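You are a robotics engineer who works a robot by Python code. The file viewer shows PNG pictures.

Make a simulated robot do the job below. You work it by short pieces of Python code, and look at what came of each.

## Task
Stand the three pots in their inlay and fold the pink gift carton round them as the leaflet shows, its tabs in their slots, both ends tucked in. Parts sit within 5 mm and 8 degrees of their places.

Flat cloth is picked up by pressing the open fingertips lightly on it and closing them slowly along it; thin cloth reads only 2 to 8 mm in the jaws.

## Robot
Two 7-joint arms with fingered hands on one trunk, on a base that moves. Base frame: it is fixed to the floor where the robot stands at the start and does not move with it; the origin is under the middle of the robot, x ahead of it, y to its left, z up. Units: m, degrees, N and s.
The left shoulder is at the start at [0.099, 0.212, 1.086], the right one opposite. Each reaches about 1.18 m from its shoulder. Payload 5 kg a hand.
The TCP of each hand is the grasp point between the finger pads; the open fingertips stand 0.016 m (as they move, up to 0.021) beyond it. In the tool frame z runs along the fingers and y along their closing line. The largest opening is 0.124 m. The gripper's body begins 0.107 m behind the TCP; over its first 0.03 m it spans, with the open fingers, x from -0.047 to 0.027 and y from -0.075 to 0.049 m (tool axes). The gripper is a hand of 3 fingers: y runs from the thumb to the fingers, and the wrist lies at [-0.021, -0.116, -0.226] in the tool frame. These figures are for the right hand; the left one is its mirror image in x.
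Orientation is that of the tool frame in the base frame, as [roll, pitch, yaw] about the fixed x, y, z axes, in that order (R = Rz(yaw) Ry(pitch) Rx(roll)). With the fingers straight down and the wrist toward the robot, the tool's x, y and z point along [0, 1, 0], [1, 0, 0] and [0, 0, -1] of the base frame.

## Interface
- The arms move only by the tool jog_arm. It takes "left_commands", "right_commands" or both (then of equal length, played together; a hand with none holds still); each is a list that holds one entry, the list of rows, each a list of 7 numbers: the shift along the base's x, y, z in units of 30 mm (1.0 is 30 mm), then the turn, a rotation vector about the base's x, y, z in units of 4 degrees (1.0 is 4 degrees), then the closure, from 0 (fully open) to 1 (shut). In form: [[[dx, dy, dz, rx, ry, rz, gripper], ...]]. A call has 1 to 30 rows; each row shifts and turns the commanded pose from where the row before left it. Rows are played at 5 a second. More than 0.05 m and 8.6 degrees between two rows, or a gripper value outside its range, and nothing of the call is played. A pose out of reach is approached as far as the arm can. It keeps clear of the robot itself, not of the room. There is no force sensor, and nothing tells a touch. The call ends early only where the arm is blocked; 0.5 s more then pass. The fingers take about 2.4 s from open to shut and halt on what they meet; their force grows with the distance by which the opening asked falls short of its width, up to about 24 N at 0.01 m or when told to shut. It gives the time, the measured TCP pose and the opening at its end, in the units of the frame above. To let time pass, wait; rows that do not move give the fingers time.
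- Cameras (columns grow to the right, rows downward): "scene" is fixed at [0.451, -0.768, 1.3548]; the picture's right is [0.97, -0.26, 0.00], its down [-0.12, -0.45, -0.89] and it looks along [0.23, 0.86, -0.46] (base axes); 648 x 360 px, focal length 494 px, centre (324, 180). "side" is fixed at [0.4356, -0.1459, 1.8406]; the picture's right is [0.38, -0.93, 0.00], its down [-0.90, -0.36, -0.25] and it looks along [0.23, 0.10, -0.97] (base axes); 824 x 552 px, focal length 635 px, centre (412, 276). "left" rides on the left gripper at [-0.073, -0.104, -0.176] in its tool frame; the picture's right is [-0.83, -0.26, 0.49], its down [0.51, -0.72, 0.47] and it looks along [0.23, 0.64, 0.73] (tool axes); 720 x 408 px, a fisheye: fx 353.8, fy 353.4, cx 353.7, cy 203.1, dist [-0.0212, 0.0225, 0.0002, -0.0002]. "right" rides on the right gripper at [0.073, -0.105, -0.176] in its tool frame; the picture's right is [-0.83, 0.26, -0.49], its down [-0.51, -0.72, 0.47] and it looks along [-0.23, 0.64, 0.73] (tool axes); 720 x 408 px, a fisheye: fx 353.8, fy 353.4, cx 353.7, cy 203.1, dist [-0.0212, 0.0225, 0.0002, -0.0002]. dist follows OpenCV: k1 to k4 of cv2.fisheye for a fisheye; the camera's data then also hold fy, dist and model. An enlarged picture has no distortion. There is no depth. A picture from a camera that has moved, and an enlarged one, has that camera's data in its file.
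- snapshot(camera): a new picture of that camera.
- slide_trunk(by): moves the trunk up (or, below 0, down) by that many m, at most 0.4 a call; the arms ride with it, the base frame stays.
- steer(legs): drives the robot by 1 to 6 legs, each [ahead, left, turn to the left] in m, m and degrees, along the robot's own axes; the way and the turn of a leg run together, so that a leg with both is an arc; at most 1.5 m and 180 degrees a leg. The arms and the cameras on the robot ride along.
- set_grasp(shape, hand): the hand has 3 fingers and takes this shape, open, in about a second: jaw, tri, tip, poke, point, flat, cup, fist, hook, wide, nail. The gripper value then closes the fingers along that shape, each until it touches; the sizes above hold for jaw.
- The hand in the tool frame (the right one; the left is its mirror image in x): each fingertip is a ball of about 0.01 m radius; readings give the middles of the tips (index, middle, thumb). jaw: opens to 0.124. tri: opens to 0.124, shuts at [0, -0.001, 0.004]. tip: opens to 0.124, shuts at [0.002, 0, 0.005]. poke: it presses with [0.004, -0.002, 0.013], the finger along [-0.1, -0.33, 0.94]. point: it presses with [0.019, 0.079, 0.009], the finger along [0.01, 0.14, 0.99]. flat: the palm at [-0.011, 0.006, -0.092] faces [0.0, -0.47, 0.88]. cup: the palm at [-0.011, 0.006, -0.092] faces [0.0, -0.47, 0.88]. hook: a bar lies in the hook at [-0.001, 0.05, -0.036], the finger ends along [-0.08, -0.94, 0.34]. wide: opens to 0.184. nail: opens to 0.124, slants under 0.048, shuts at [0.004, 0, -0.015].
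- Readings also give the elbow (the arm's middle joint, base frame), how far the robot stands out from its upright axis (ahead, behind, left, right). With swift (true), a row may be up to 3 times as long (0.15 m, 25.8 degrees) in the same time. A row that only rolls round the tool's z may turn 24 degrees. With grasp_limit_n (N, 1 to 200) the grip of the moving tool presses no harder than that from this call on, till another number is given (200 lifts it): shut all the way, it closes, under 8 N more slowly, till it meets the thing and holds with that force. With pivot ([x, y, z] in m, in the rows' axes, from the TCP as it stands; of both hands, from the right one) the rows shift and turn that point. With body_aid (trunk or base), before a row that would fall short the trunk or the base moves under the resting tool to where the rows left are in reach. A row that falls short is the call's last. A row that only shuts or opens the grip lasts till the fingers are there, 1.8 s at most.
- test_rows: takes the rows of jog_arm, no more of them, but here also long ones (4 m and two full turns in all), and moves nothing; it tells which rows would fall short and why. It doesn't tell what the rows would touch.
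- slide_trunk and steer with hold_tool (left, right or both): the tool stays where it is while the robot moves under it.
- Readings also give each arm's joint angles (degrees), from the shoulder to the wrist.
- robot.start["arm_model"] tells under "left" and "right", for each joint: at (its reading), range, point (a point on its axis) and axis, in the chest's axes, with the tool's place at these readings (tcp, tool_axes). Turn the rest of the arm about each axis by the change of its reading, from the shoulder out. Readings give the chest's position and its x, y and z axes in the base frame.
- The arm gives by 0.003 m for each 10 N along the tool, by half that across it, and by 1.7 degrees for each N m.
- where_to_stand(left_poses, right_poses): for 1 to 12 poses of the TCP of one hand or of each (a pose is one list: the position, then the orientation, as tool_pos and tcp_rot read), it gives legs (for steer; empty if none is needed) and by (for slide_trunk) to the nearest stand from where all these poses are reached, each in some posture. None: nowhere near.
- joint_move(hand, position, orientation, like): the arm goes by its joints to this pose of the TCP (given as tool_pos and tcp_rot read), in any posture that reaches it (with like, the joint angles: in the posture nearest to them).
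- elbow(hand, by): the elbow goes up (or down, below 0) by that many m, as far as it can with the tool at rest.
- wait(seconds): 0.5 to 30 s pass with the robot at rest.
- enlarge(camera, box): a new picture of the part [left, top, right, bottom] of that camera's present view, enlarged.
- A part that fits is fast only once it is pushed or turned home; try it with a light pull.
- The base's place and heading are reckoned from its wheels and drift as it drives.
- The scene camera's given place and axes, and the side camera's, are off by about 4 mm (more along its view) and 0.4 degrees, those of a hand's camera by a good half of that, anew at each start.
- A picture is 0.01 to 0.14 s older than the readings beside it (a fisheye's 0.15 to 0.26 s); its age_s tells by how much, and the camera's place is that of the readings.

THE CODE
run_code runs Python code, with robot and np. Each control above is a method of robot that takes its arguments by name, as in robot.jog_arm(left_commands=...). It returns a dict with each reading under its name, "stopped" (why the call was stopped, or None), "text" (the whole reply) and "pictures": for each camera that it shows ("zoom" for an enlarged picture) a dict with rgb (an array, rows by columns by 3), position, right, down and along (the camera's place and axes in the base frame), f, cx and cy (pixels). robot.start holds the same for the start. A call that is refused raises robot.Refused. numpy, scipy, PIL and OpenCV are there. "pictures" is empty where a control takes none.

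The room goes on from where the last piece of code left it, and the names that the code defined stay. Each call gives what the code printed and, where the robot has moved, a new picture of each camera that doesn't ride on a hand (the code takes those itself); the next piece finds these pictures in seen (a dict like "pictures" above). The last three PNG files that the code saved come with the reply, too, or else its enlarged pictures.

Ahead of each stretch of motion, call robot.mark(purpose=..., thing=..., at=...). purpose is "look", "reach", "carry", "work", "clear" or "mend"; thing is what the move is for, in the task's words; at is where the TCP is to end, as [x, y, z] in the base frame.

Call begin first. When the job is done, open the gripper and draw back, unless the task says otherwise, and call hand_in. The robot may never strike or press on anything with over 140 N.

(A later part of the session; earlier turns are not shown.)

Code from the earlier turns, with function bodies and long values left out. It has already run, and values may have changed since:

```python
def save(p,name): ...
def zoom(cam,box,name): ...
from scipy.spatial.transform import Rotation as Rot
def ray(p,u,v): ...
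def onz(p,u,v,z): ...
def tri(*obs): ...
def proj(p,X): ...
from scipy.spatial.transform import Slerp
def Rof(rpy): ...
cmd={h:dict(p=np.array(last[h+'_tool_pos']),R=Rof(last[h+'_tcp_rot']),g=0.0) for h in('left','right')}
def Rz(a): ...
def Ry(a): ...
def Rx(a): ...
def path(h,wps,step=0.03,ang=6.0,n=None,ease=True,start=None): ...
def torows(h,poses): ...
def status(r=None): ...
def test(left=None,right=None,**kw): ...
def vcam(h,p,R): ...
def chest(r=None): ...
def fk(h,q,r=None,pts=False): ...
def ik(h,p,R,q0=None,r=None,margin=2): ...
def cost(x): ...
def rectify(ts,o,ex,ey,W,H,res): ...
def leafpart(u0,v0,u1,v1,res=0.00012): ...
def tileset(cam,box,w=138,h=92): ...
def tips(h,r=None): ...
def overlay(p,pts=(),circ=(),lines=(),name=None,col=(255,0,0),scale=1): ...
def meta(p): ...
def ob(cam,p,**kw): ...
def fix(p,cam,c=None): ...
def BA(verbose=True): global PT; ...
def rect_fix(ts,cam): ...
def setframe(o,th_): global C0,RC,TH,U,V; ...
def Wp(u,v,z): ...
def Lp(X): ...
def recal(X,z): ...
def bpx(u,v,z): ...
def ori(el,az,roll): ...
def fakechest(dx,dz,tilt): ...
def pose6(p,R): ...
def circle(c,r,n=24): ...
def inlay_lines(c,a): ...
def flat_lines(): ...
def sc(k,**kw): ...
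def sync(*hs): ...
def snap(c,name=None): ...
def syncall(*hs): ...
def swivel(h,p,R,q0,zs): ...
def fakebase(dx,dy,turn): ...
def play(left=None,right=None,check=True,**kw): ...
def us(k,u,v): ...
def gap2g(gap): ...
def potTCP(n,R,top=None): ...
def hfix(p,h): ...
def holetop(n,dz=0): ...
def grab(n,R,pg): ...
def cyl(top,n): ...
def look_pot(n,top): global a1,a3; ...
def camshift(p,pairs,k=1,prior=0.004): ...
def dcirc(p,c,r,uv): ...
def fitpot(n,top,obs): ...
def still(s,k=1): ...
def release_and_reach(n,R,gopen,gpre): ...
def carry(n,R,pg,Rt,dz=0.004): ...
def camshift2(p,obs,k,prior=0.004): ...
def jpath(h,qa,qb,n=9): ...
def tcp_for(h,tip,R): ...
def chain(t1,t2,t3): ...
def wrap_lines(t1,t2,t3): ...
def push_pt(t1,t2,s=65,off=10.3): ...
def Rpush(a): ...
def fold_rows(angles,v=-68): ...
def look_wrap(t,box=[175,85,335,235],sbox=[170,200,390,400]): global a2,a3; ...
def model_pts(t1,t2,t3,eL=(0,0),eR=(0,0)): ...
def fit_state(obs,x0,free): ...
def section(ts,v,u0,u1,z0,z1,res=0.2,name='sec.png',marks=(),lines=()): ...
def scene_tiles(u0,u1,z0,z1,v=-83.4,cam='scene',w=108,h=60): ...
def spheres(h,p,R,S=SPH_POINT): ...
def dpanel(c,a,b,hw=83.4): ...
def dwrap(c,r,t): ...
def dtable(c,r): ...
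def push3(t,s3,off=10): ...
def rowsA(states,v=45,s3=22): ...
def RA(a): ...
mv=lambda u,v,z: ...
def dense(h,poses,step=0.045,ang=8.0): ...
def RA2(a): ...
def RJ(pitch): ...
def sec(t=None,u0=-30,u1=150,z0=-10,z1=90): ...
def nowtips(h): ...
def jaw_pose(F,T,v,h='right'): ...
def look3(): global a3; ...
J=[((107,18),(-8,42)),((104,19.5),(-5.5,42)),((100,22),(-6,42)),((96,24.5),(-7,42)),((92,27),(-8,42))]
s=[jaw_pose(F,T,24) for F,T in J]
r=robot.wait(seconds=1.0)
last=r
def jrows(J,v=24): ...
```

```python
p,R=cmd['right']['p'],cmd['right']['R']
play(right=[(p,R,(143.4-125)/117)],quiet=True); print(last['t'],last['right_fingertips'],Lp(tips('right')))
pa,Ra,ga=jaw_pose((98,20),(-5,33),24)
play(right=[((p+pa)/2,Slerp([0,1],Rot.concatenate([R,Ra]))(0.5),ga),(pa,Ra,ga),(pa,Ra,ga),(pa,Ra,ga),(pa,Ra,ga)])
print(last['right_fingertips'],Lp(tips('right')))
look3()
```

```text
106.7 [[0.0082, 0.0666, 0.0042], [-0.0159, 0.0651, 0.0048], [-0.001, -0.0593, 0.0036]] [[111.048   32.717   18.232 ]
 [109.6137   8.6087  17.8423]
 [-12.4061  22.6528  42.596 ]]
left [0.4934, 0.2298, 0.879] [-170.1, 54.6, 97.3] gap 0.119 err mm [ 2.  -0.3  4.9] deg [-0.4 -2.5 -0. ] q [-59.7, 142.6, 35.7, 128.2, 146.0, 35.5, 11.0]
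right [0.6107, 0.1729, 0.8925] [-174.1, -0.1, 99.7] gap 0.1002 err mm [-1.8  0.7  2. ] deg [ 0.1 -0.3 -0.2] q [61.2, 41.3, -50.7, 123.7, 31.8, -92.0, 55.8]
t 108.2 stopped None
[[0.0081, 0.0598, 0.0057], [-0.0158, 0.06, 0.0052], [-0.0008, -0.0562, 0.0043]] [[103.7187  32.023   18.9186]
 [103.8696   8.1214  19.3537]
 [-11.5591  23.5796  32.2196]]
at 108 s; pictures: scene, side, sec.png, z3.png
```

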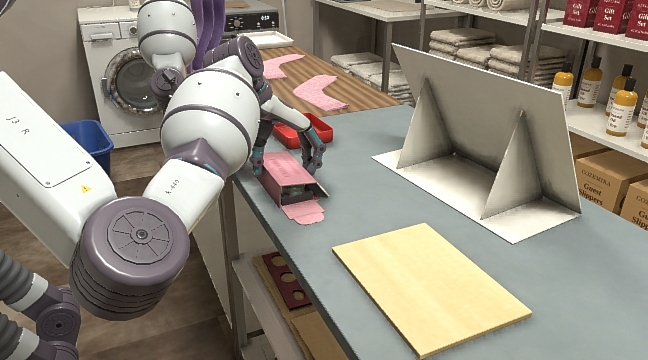

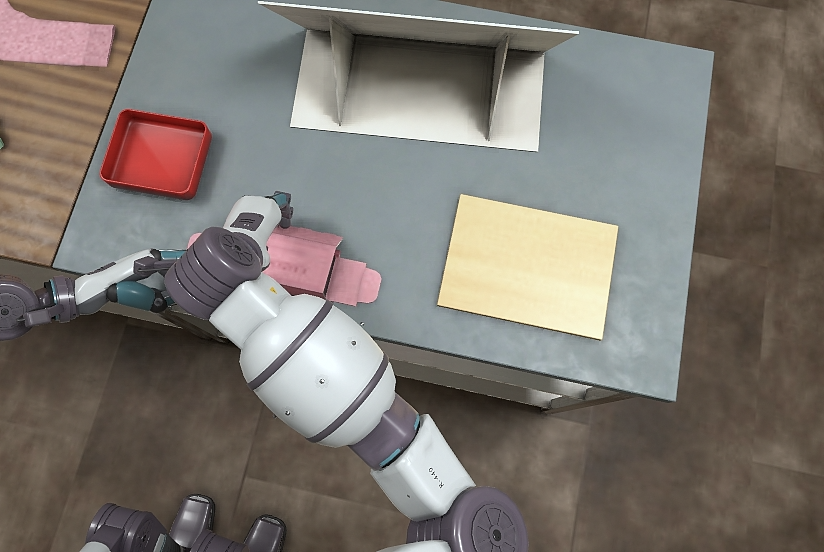

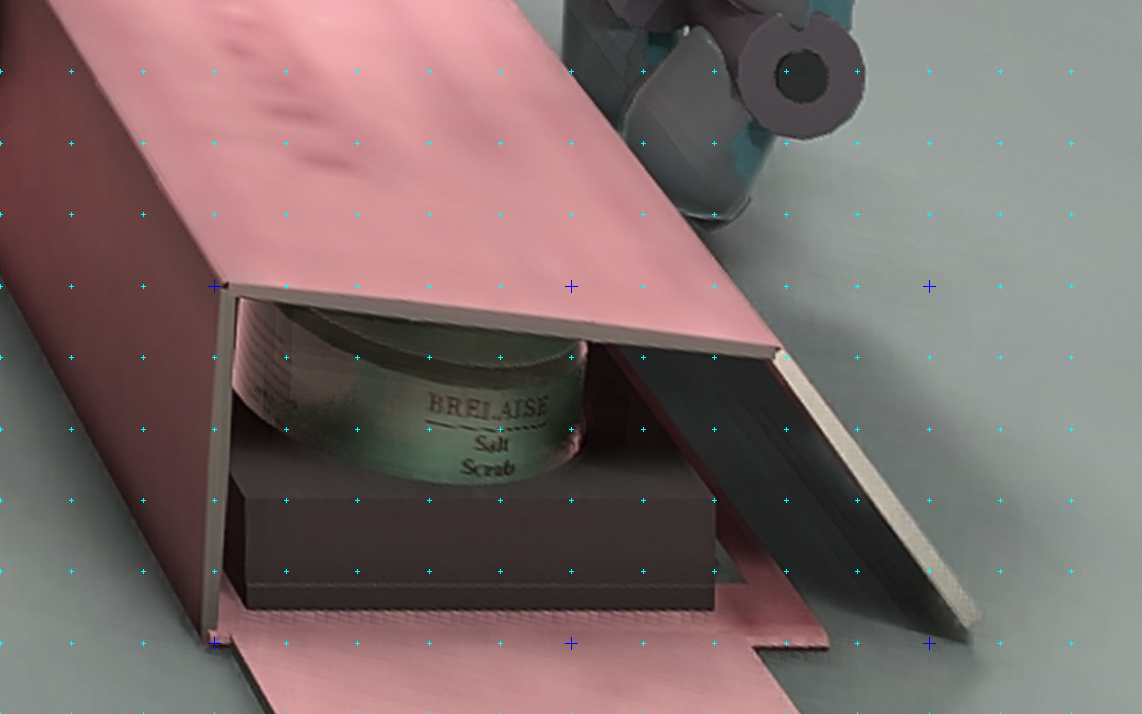

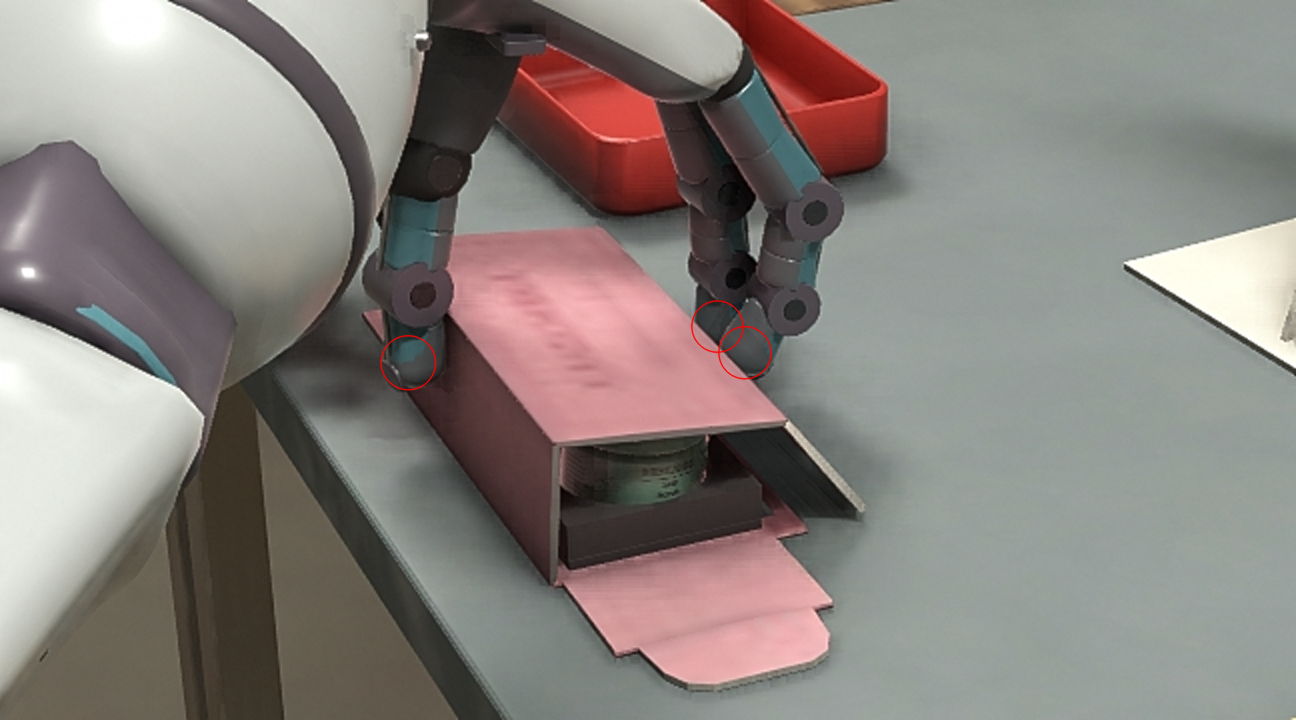

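```python
play(right=still(jrows([((94,20.5),(-6.5,35)),((90,21.5),(-8,37)),((87,22.5),(-9,38))]),3))
print(last['right_fingertips'],Lp(tips('right')))
look3()
```

```text
[0.338, 0.378, 0.378]
left [0.4961, 0.2318, 0.8801] [-170.4, 54.7, 97.4] gap 0.119 err mm [4.7 1.7 6. ] deg [-0.5 -2.6  0.3] q [-59.6, 142.5, 35.7, 128.2, 146.0, 35.8, 10.9]
right [0.6056, 0.1722, 0.8943] [-173.0, 0.1, 100.0] gap 0.0832 err mm [0.4 1.2 0.1] deg [ 0.1 -1.1  0.1] q [61.4, 41.2, -50.5, 124.1, 33.0, -93.4, 55.7]
t 110.9 stopped None
[[0.008, 0.0539, 0.0059], [-0.016, 0.0542, 0.0045], [-0.0002, -0.0457, 0.0039]] [[92.4144 32.3733 20.0825]
 [92.9086  8.3762 21.4774]
 [-6.1906 24.0922 34.2201]]
at 111 s; pictures: scene, side, sec.png, z3.png
```

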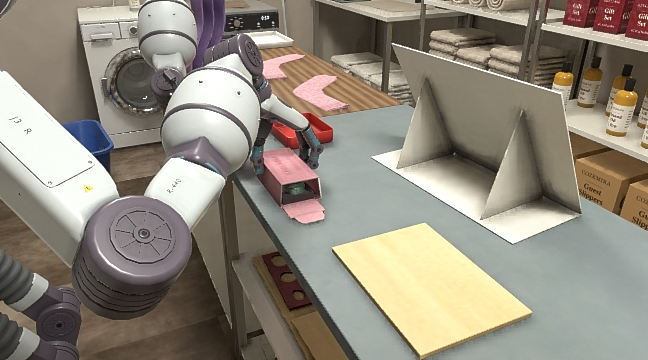

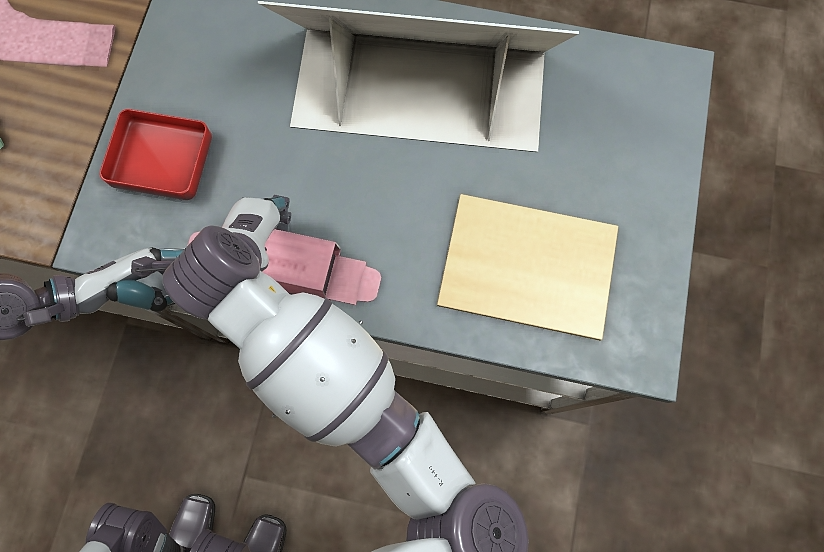

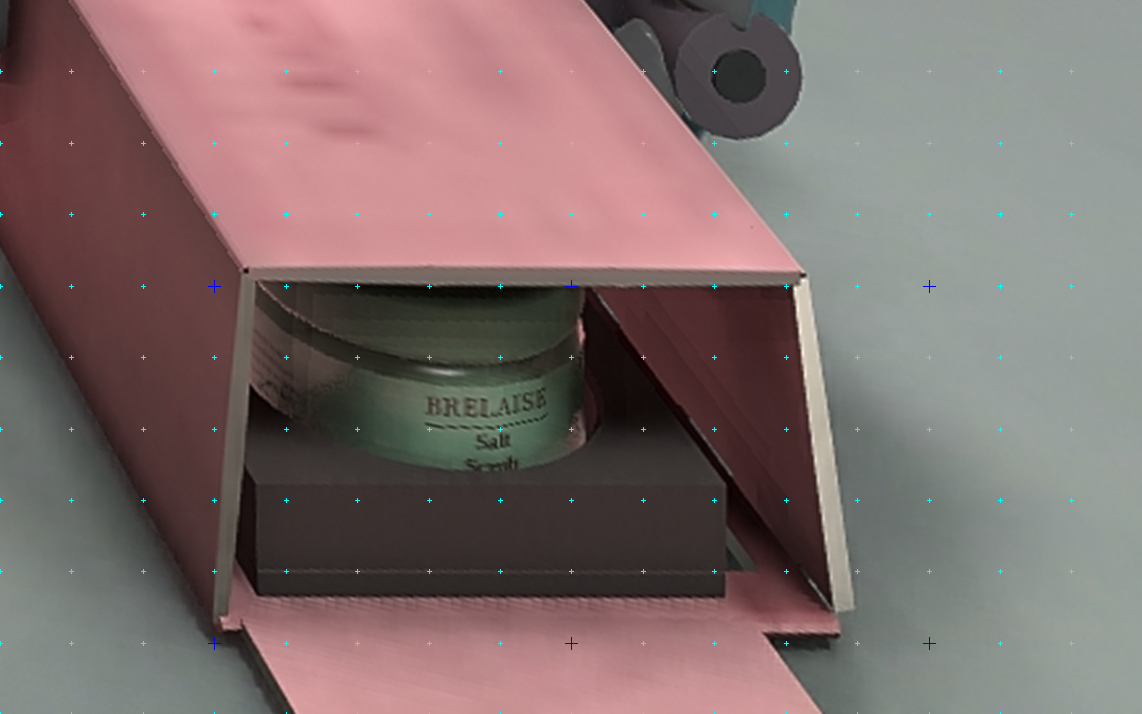

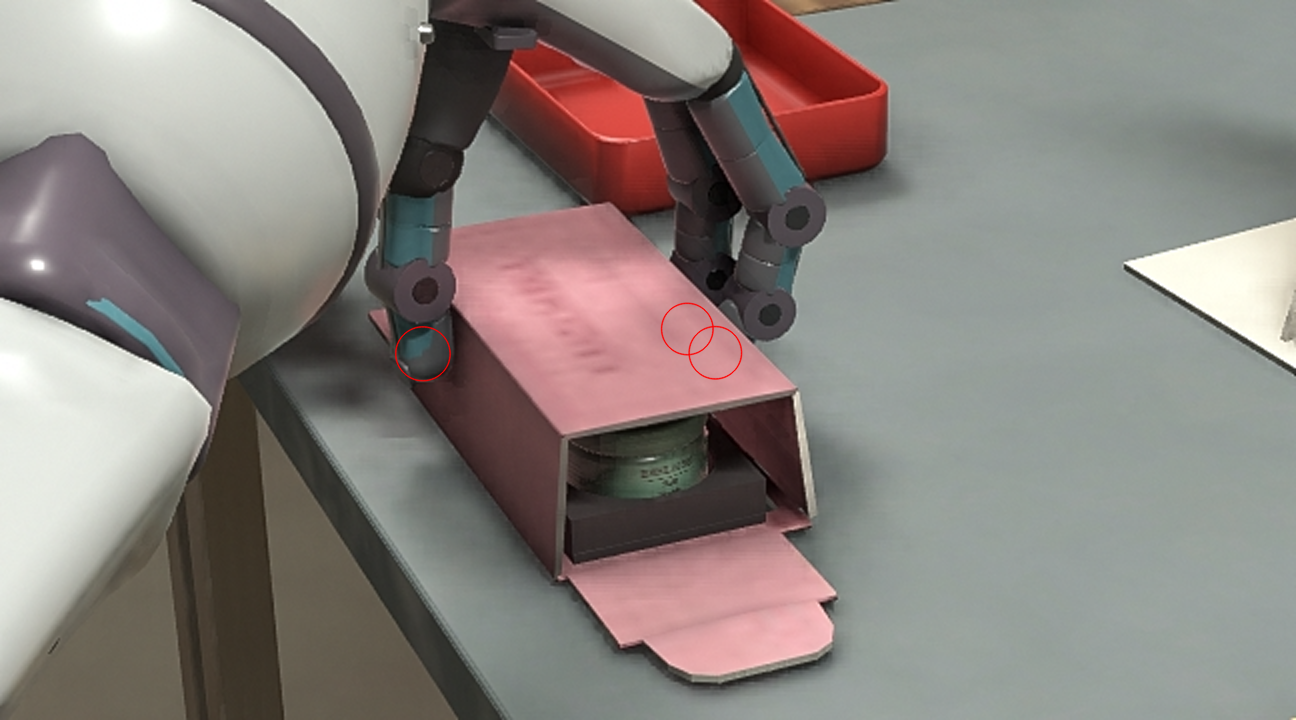

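```python
print(Lp(nowtips('right')))
ts=scene_tiles(55,105,-10,25,w=54,h=30); section(ts,-83.4,55,105,-10,25,res=0.05)
a2=zoom('side',[265,215,390,315],'z2.png'); overlay(fix(a2,'side'),lines=flat_lines()[:1]+flat_lines()[4:],name='z2.png',scale=1.5)
a1=zoom('right',[110,130,400,400],'z1.png')
```

```text
[[92.0144 31.2027 19.2212]
 [91.9848  7.8575 21.2212]
 [-6.8597 23.1466 35.2212]]
at 111 s; pictures: scene, side, sec.png, z2.png, z1.png
```

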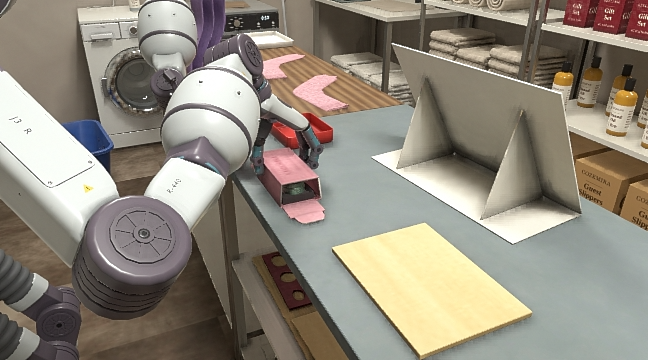

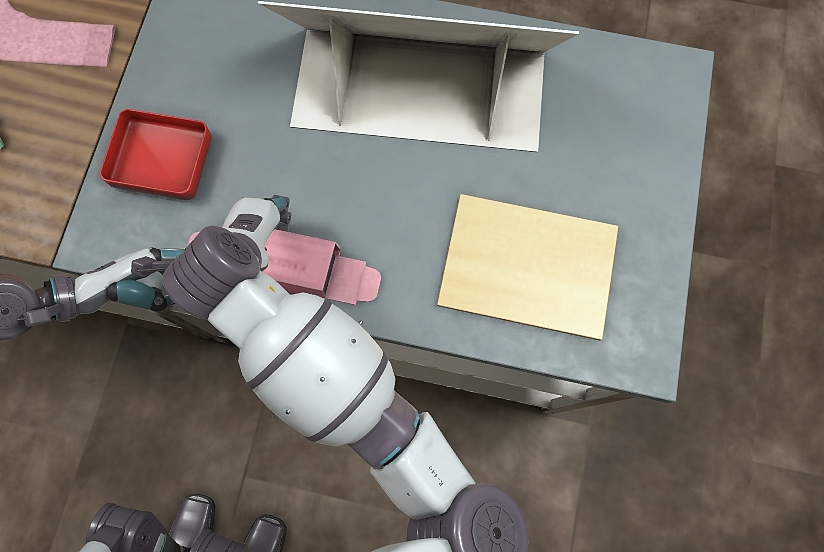

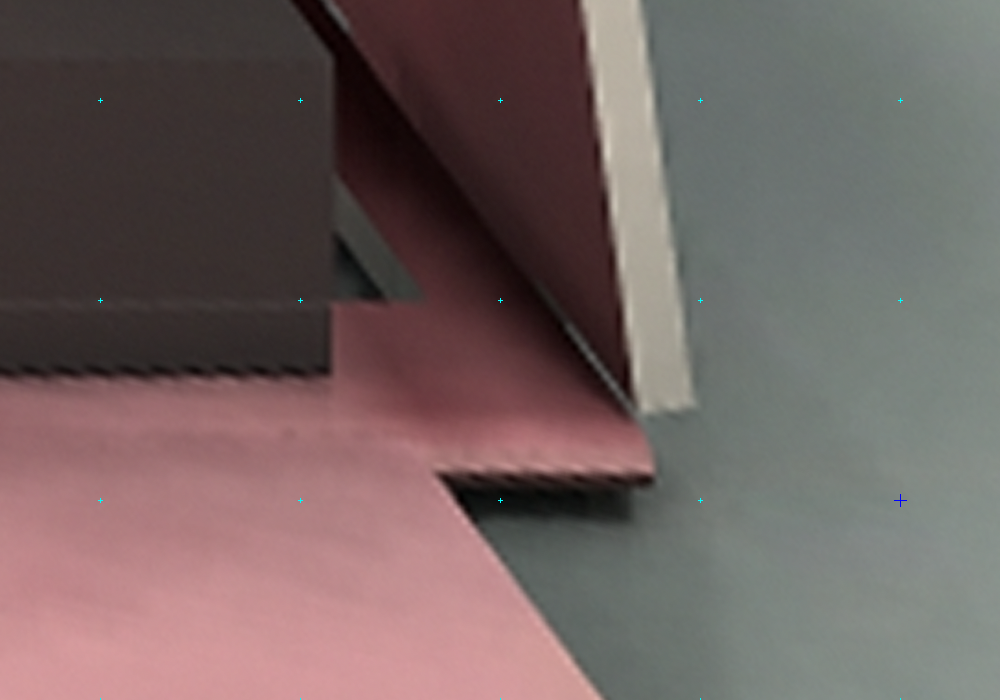

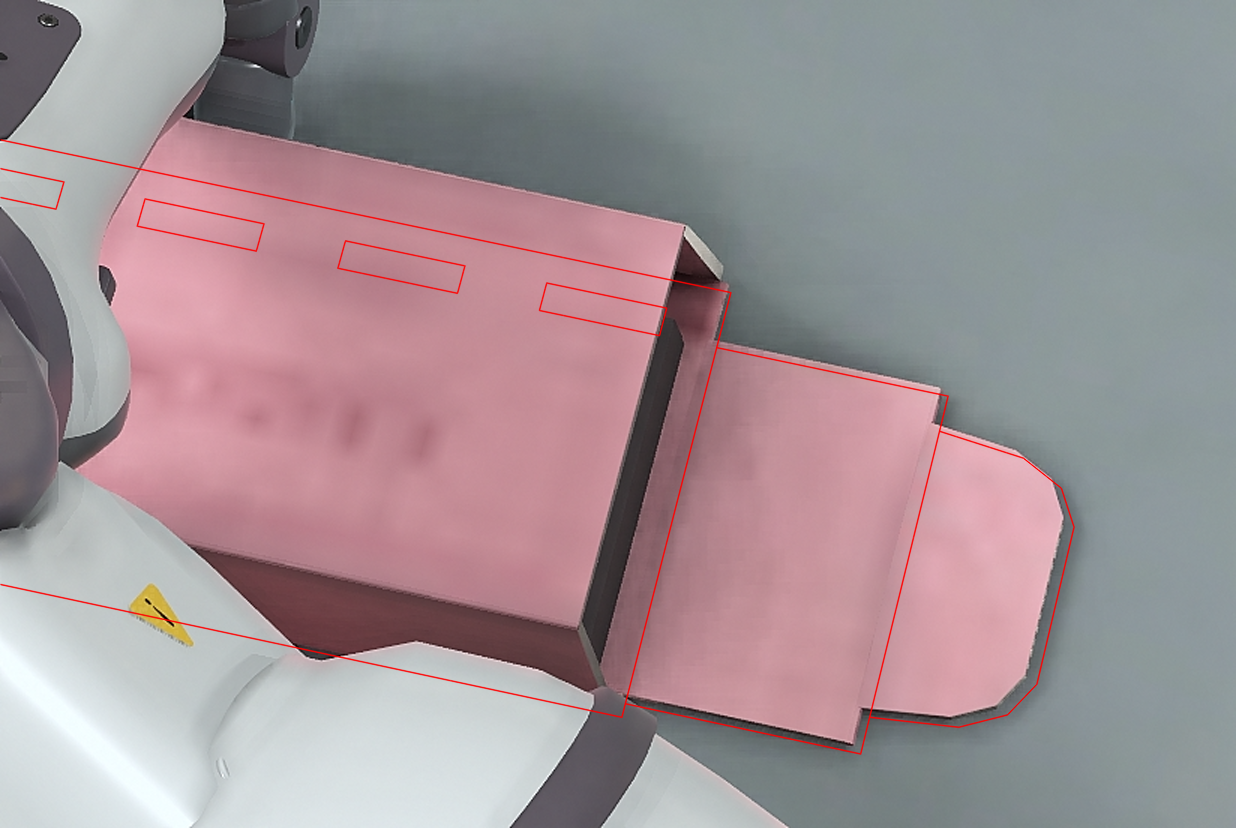

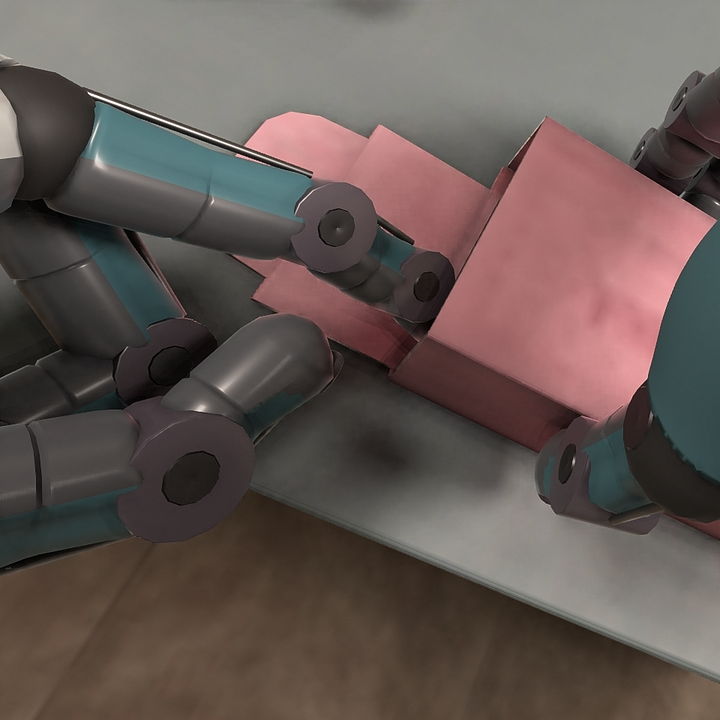

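```python
play(right=still(jrows([((88,24.5),(-9.5,36)),((88.5,27.5),(-10,35)),((88.5,30),(-10.3,34.5))]),2))
print(last['right_fingertips'],Lp(tips('right')))
look3()
```

```text
[0.378, 0.378, 0.378]
left [0.4958, 0.2314, 0.8799] [-170.3, 54.6, 97.4] gap 0.0 err mm [4.4 1.3 5.8] deg [-0.4 -2.6  0.2] q [-59.6, 142.6, 35.7, 128.2, 146.1, 35.6, 10.9]
right [0.6038, 0.1722, 0.8978] [-178.6, -0.2, 100.2] gap 0.0788 err mm [-1.1  1.3  1.5] deg [ 0.2 -0.1  0.3] q [59.9, 43.1, -51.4, 127.3, 27.6, -89.8, 57.6]
t 113.1 stopped None
[[0.0078, 0.0508, 0.005], [-0.0153, 0.0507, 0.0053], [-0.0005, -0.0471, 0.0042]] [[88.4973 32.7019 29.8089]
 [88.4954  9.6028 29.4308]
 [-9.315  23.9444 32.9715]]
at 113 s; pictures: scene, side, sec.png, z3.png
```

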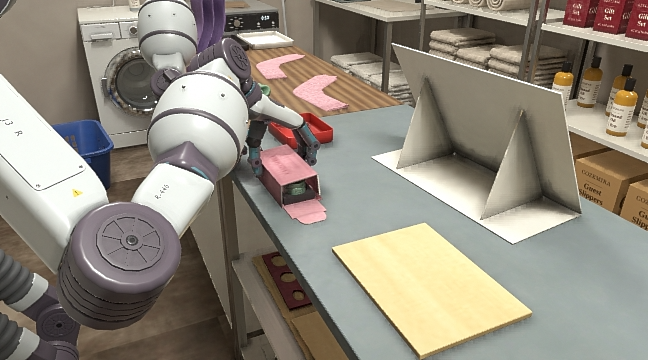

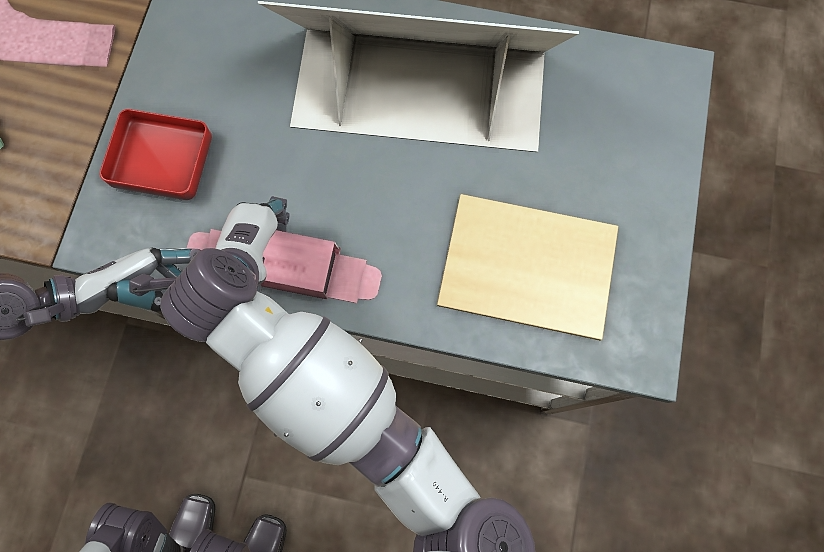

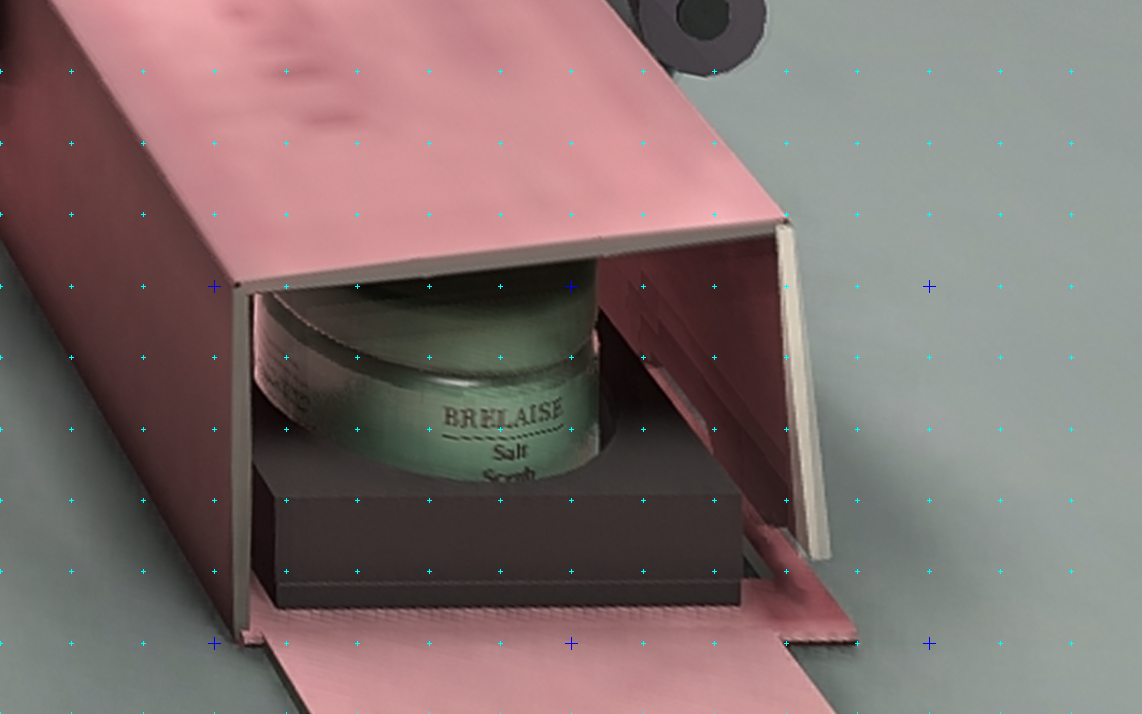

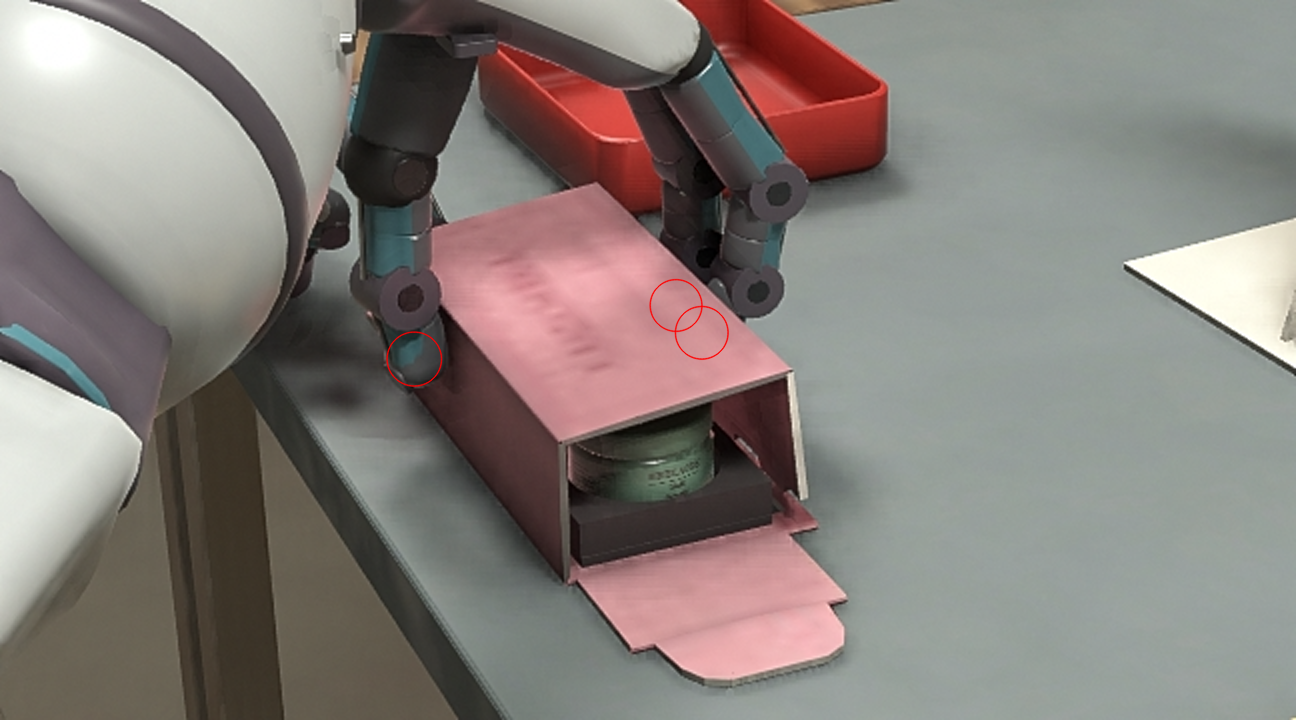

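```python
play(right=still(jrows([((85.3,30),(-10,34.5)),((85.3,27.5),(-10,34.7)),((85.3,25),(-9.8,35))]),3))
print(last['right_fingertips'],Lp(tips('right')))
sec(u0=-20,u1=110,z1=70)
ts=scene_tiles(55,105,-10,25,w=54,h=30); section(ts,-83.4,55,105,-10,25,res=0.05,name='z1.png')
```

```text
[0.41, 0.41, 0.41]
left [0.4957, 0.2315, 0.88] [-170.3, 54.6, 97.4] gap 0.0 err mm [4.3 1.4 5.9] deg [-0.4 -2.6  0.2] q [-59.6, 142.6, 35.7, 128.2, 146.1, 35.6, 10.9]
right [0.6035, 0.1714, 0.8934] [-175.1, -0.1, 100.2] gap 0.0753 err mm [-0.3  0.7 -0.6] deg [ 0.1 -0.   0.3] q [60.9, 42.3, -51.0, 125.6, 31.2, -91.8, 56.5]
t 115.1 stopped None
[[0.0073, 0.0491, 0.0053], [-0.0144, 0.0494, 0.0048], [-0.0002, -0.0445, 0.0043]] [[85.8712 31.4505 22.1594]
 [86.3119  9.7515 22.5941]
 [-7.266  23.5097 31.1377]]
at 115 s; pictures: scene, side, sec.png, z1.png
```

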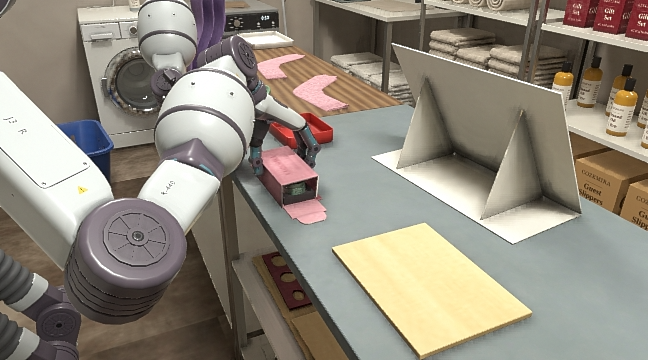

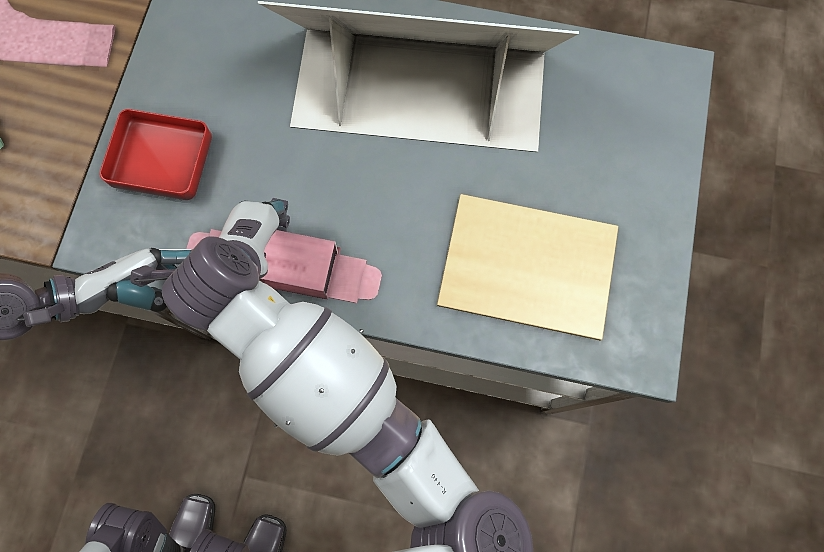

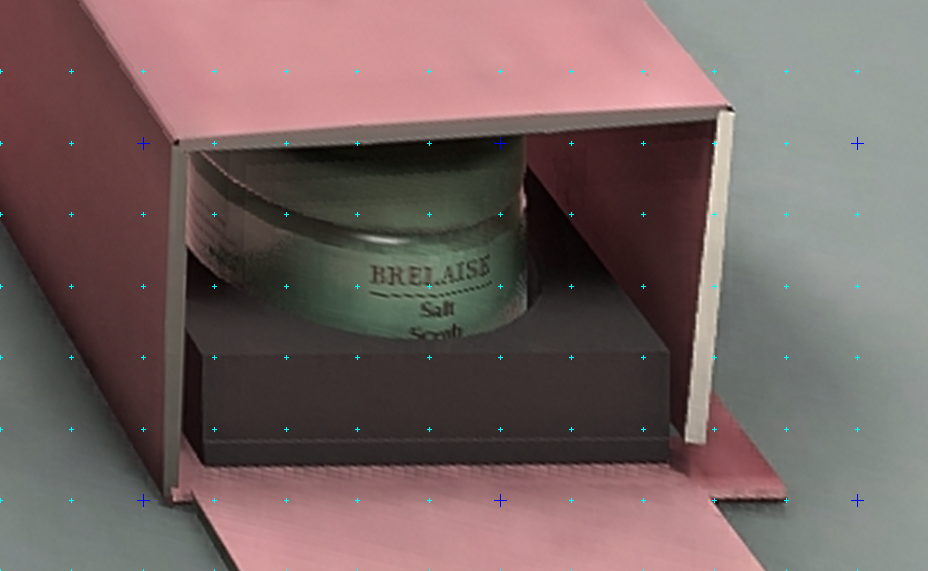

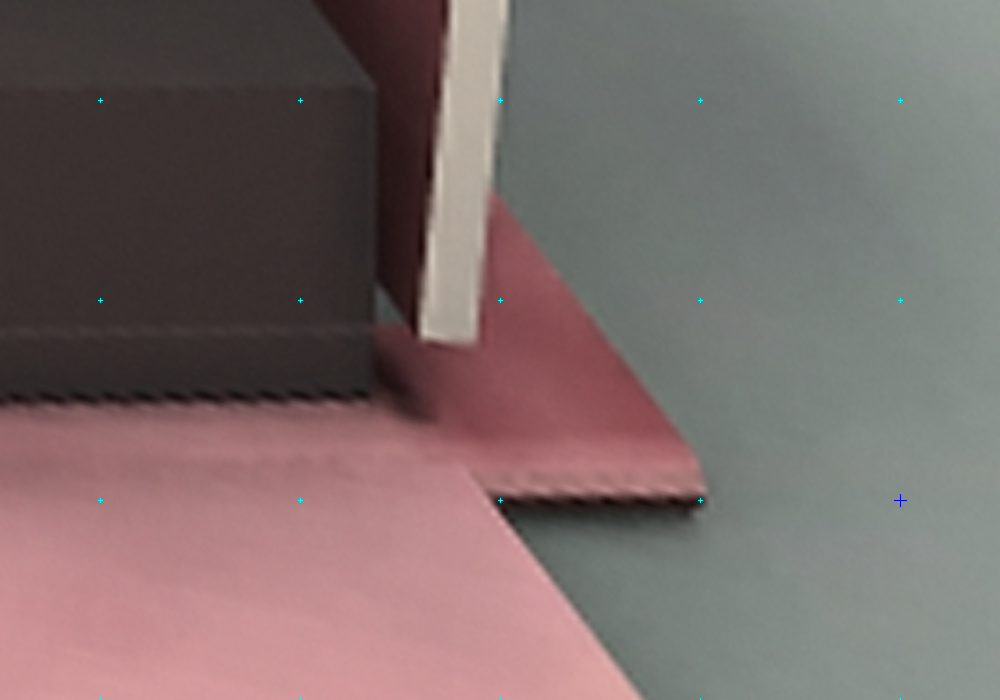

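```python
play(right=jrows([((85.2,22.5),(-9.5,35)),((85,20.5),(-9.3,35)),((85,20.5),(-9.3,35)),((87.8,19.5),(-9.8,35)),((87.8,19),(-9.8,35)),((87.8,19),(-9.8,35)),((87.8,19),(-9.8,35))]))
print(last['right_fingertips'],Lp(tips('right')))
sec(u0=-20,u1=110,z1=70)
ts=scene_tiles(55,105,-10,25,w=54,h=30); section(ts,-83.4,55,105,-10,25,res=0.05,name='z1.png')
```

```text
[0.41, 0.41, 0.41, 0.381, 0.381, 0.381, 0.381]
left [0.4957, 0.2315, 0.88] [-170.3, 54.6, 97.4] gap 0.0 err mm [4.3 1.4 5.9] deg [-0.4 -2.6  0.2] q [-59.6, 142.5, 35.7, 128.2, 146.1, 35.7, 10.9]
right [0.6058, 0.1731, 0.8899] [-172.1, -0.1, 100.2] gap 0.078 err mm [ 0.6  2.1 -1. ] deg [ 0.2 -0.3  0.3] q [61.7, 41.5, -50.7, 123.7, 34.0, -93.0, 55.6]
t 117.0 stopped None
[[0.0086, 0.0496, 0.0048], [-0.0161, 0.0499, 0.0038], [0.0001, -0.0486, 0.0045]] [[88.4258 34.0317 16.5646]
 [88.9732  9.3323 17.4707]
 [-8.761  25.064  30.3439]]
at 117 s; pictures: scene, side, sec.png, z1.png
```

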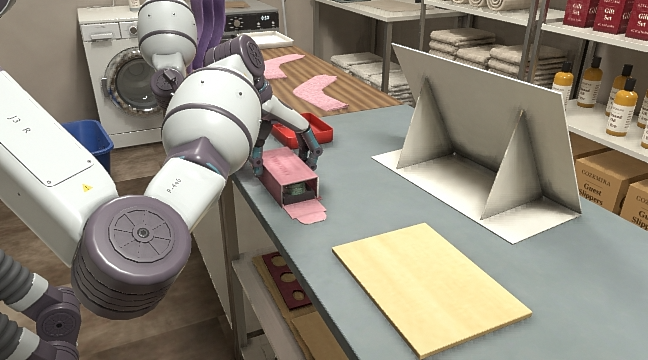

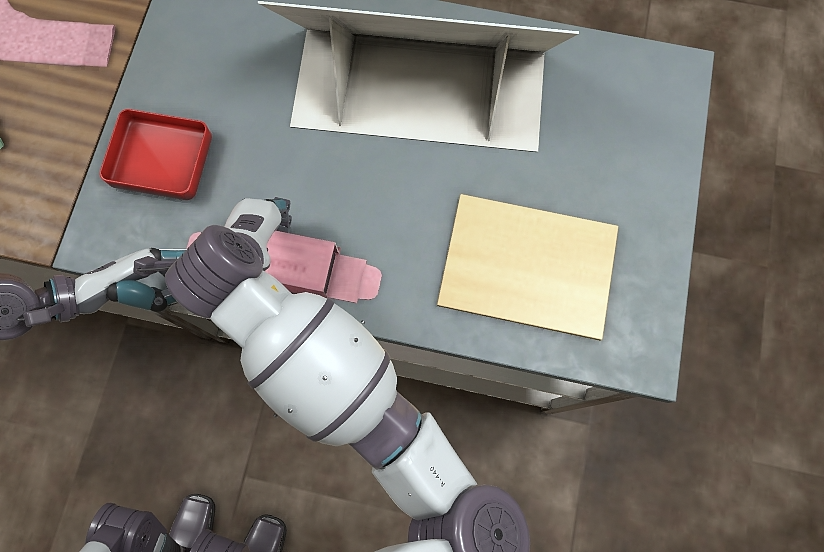

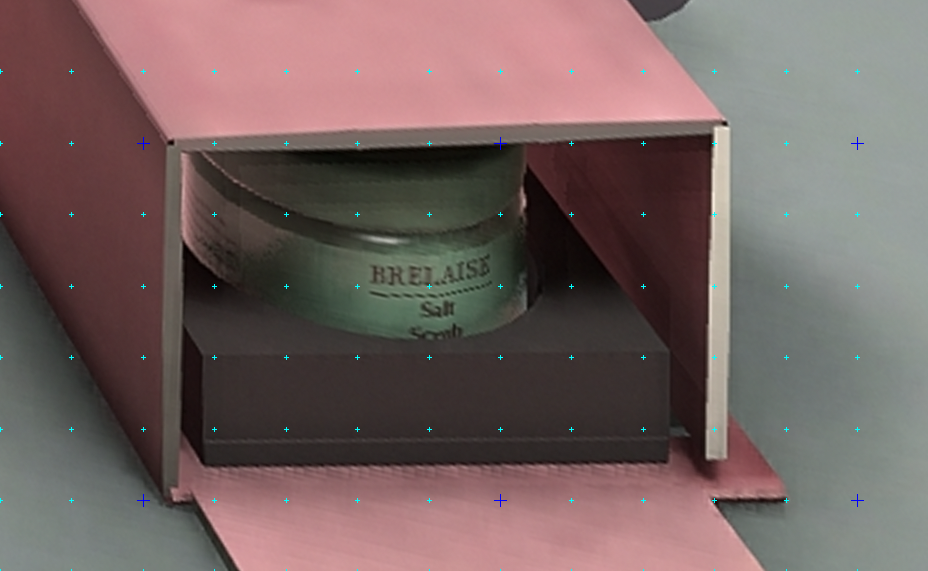

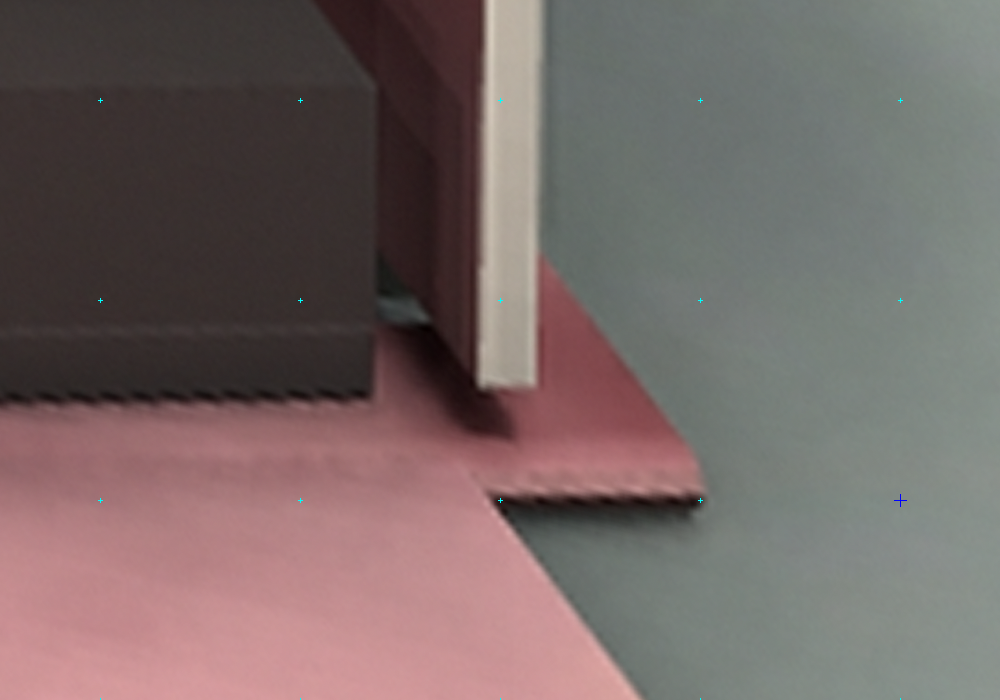

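```python
play(right=jrows([((89.8,18),(-11,35)),((89.8,17.3),(-11,35)),((89.8,17),(-11,35)),((89.8,17),(-11,35)),((89.8,17),(-11,35))]))
print(last['right_fingertips'],Lp(tips('right')))
sec(u0=-20,u1=110,z1=70)
ts=scene_tiles(55,105,-10,25,w=54,h=30); section(ts,-83.4,55,105,-10,25,res=0.05,name='z1.png')
```

```text
[0.352, 0.352, 0.352, 0.352, 0.352]
left [0.495, 0.2306, 0.879] [-170.3, 54.6, 97.4] gap 0.0 err mm [3.6 0.5 4.9] deg [-0.4 -2.6  0.2] q [-59.6, 142.5, 35.7, 128.2, 146.1, 35.7, 10.9]
right [0.6051, 0.1712, 0.8906] [-171.1, -0.1, 100.3] gap 0.0795 err mm [-0.6  0.2  0.7] deg [ 0.1 -0.2  0.4] q [62.0, 41.1, -50.6, 123.0, 35.0, -93.5, 55.2]
t 118.5 stopped None
[[0.008, 0.0507, 0.005], [-0.0161, 0.0499, 0.0038], [-0.0006, -0.0491, 0.0041]] [[ 88.2432  31.773   16.0516]
 [ 87.7905   7.6674  17.3189]
 [-10.1596  22.5235  32.3658]]
at 118 s; pictures: scene, side, sec.png, z1.png
```

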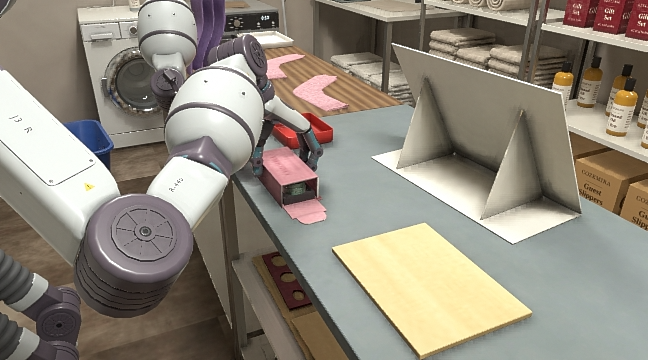

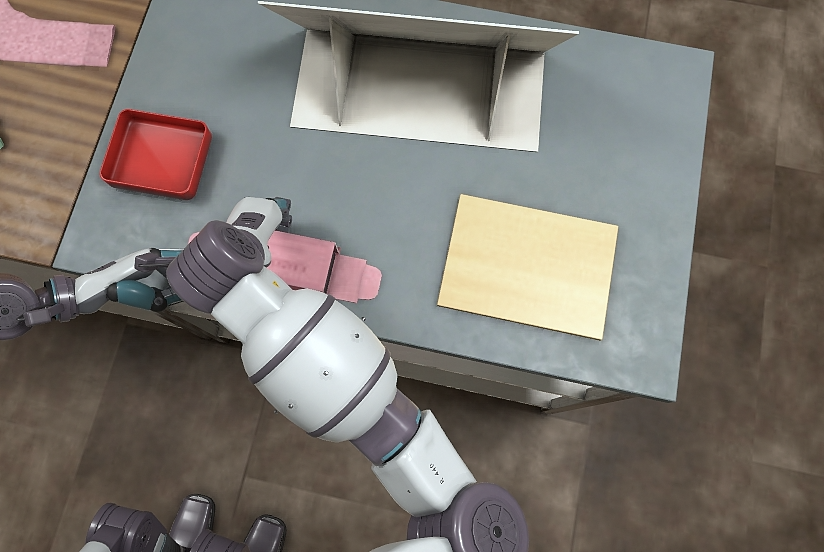

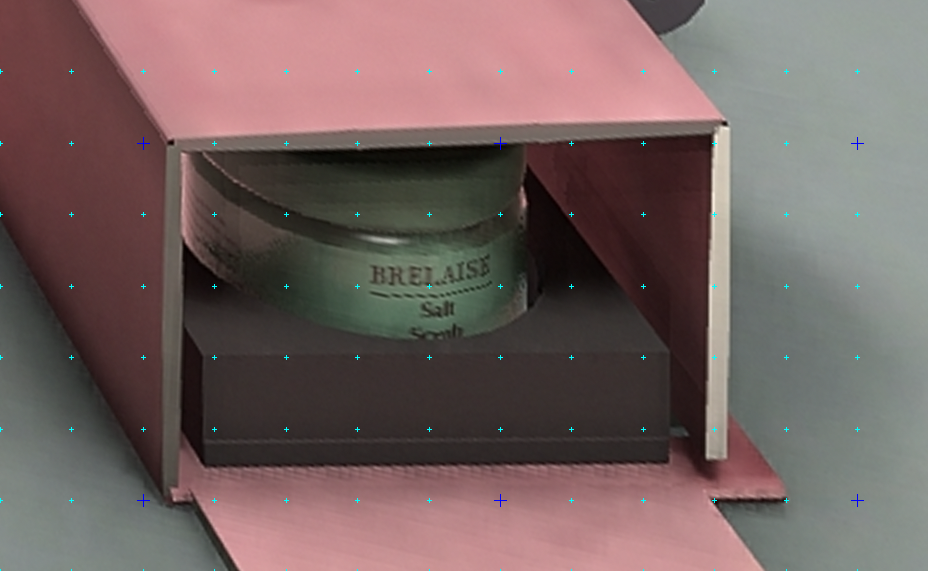

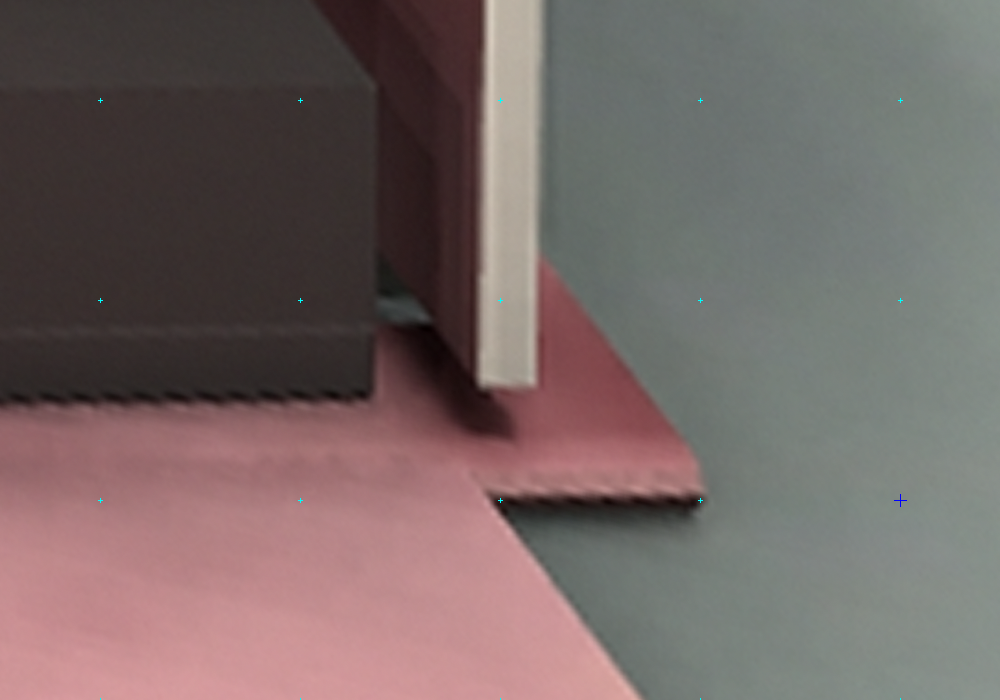

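```python
play(right=jrows([((92.5,17),(-12,35))]*5))
print(last['right_fingertips'],Lp(tips('right')))
sec(u0=-20,u1=110,z1=70)
ts=scene_tiles(55,105,-10,25,w=54,h=30); section(ts,-83.4,55,105,-10,25,res=0.05,name='z1.png')
```

```text
[0.319, 0.319, 0.319, 0.319, 0.319]
left [0.4952, 0.2303, 0.8789] [-170.3, 54.6, 97.3] gap 0.1187 err mm [3.8 0.2 4.8] deg [-0.4 -2.6  0.1] q [-59.6, 142.6, 35.7, 128.2, 146.0, 35.6, 11.0]
right [0.6053, 0.1712, 0.8905] [-171.1, -0.1, 100.3] gap 0.0821 err mm [-1.2  0.   0.6] deg [0.1 0.1 0.4] q [62.0, 41.1, -50.6, 123.0, 35.0, -93.5, 55.2]
t 120.0 stopped None
[[0.0096, 0.0512, 0.0046], [-0.0155, 0.0516, 0.0047], [0.0, -0.0514, 0.0039]] [[ 88.9859  33.3414  16.2722]
 [ 89.524    8.2446  16.0677]
 [-12.2077  23.0738  32.8203]]
at 120 s; pictures: scene, side, sec.png, z1.png
```

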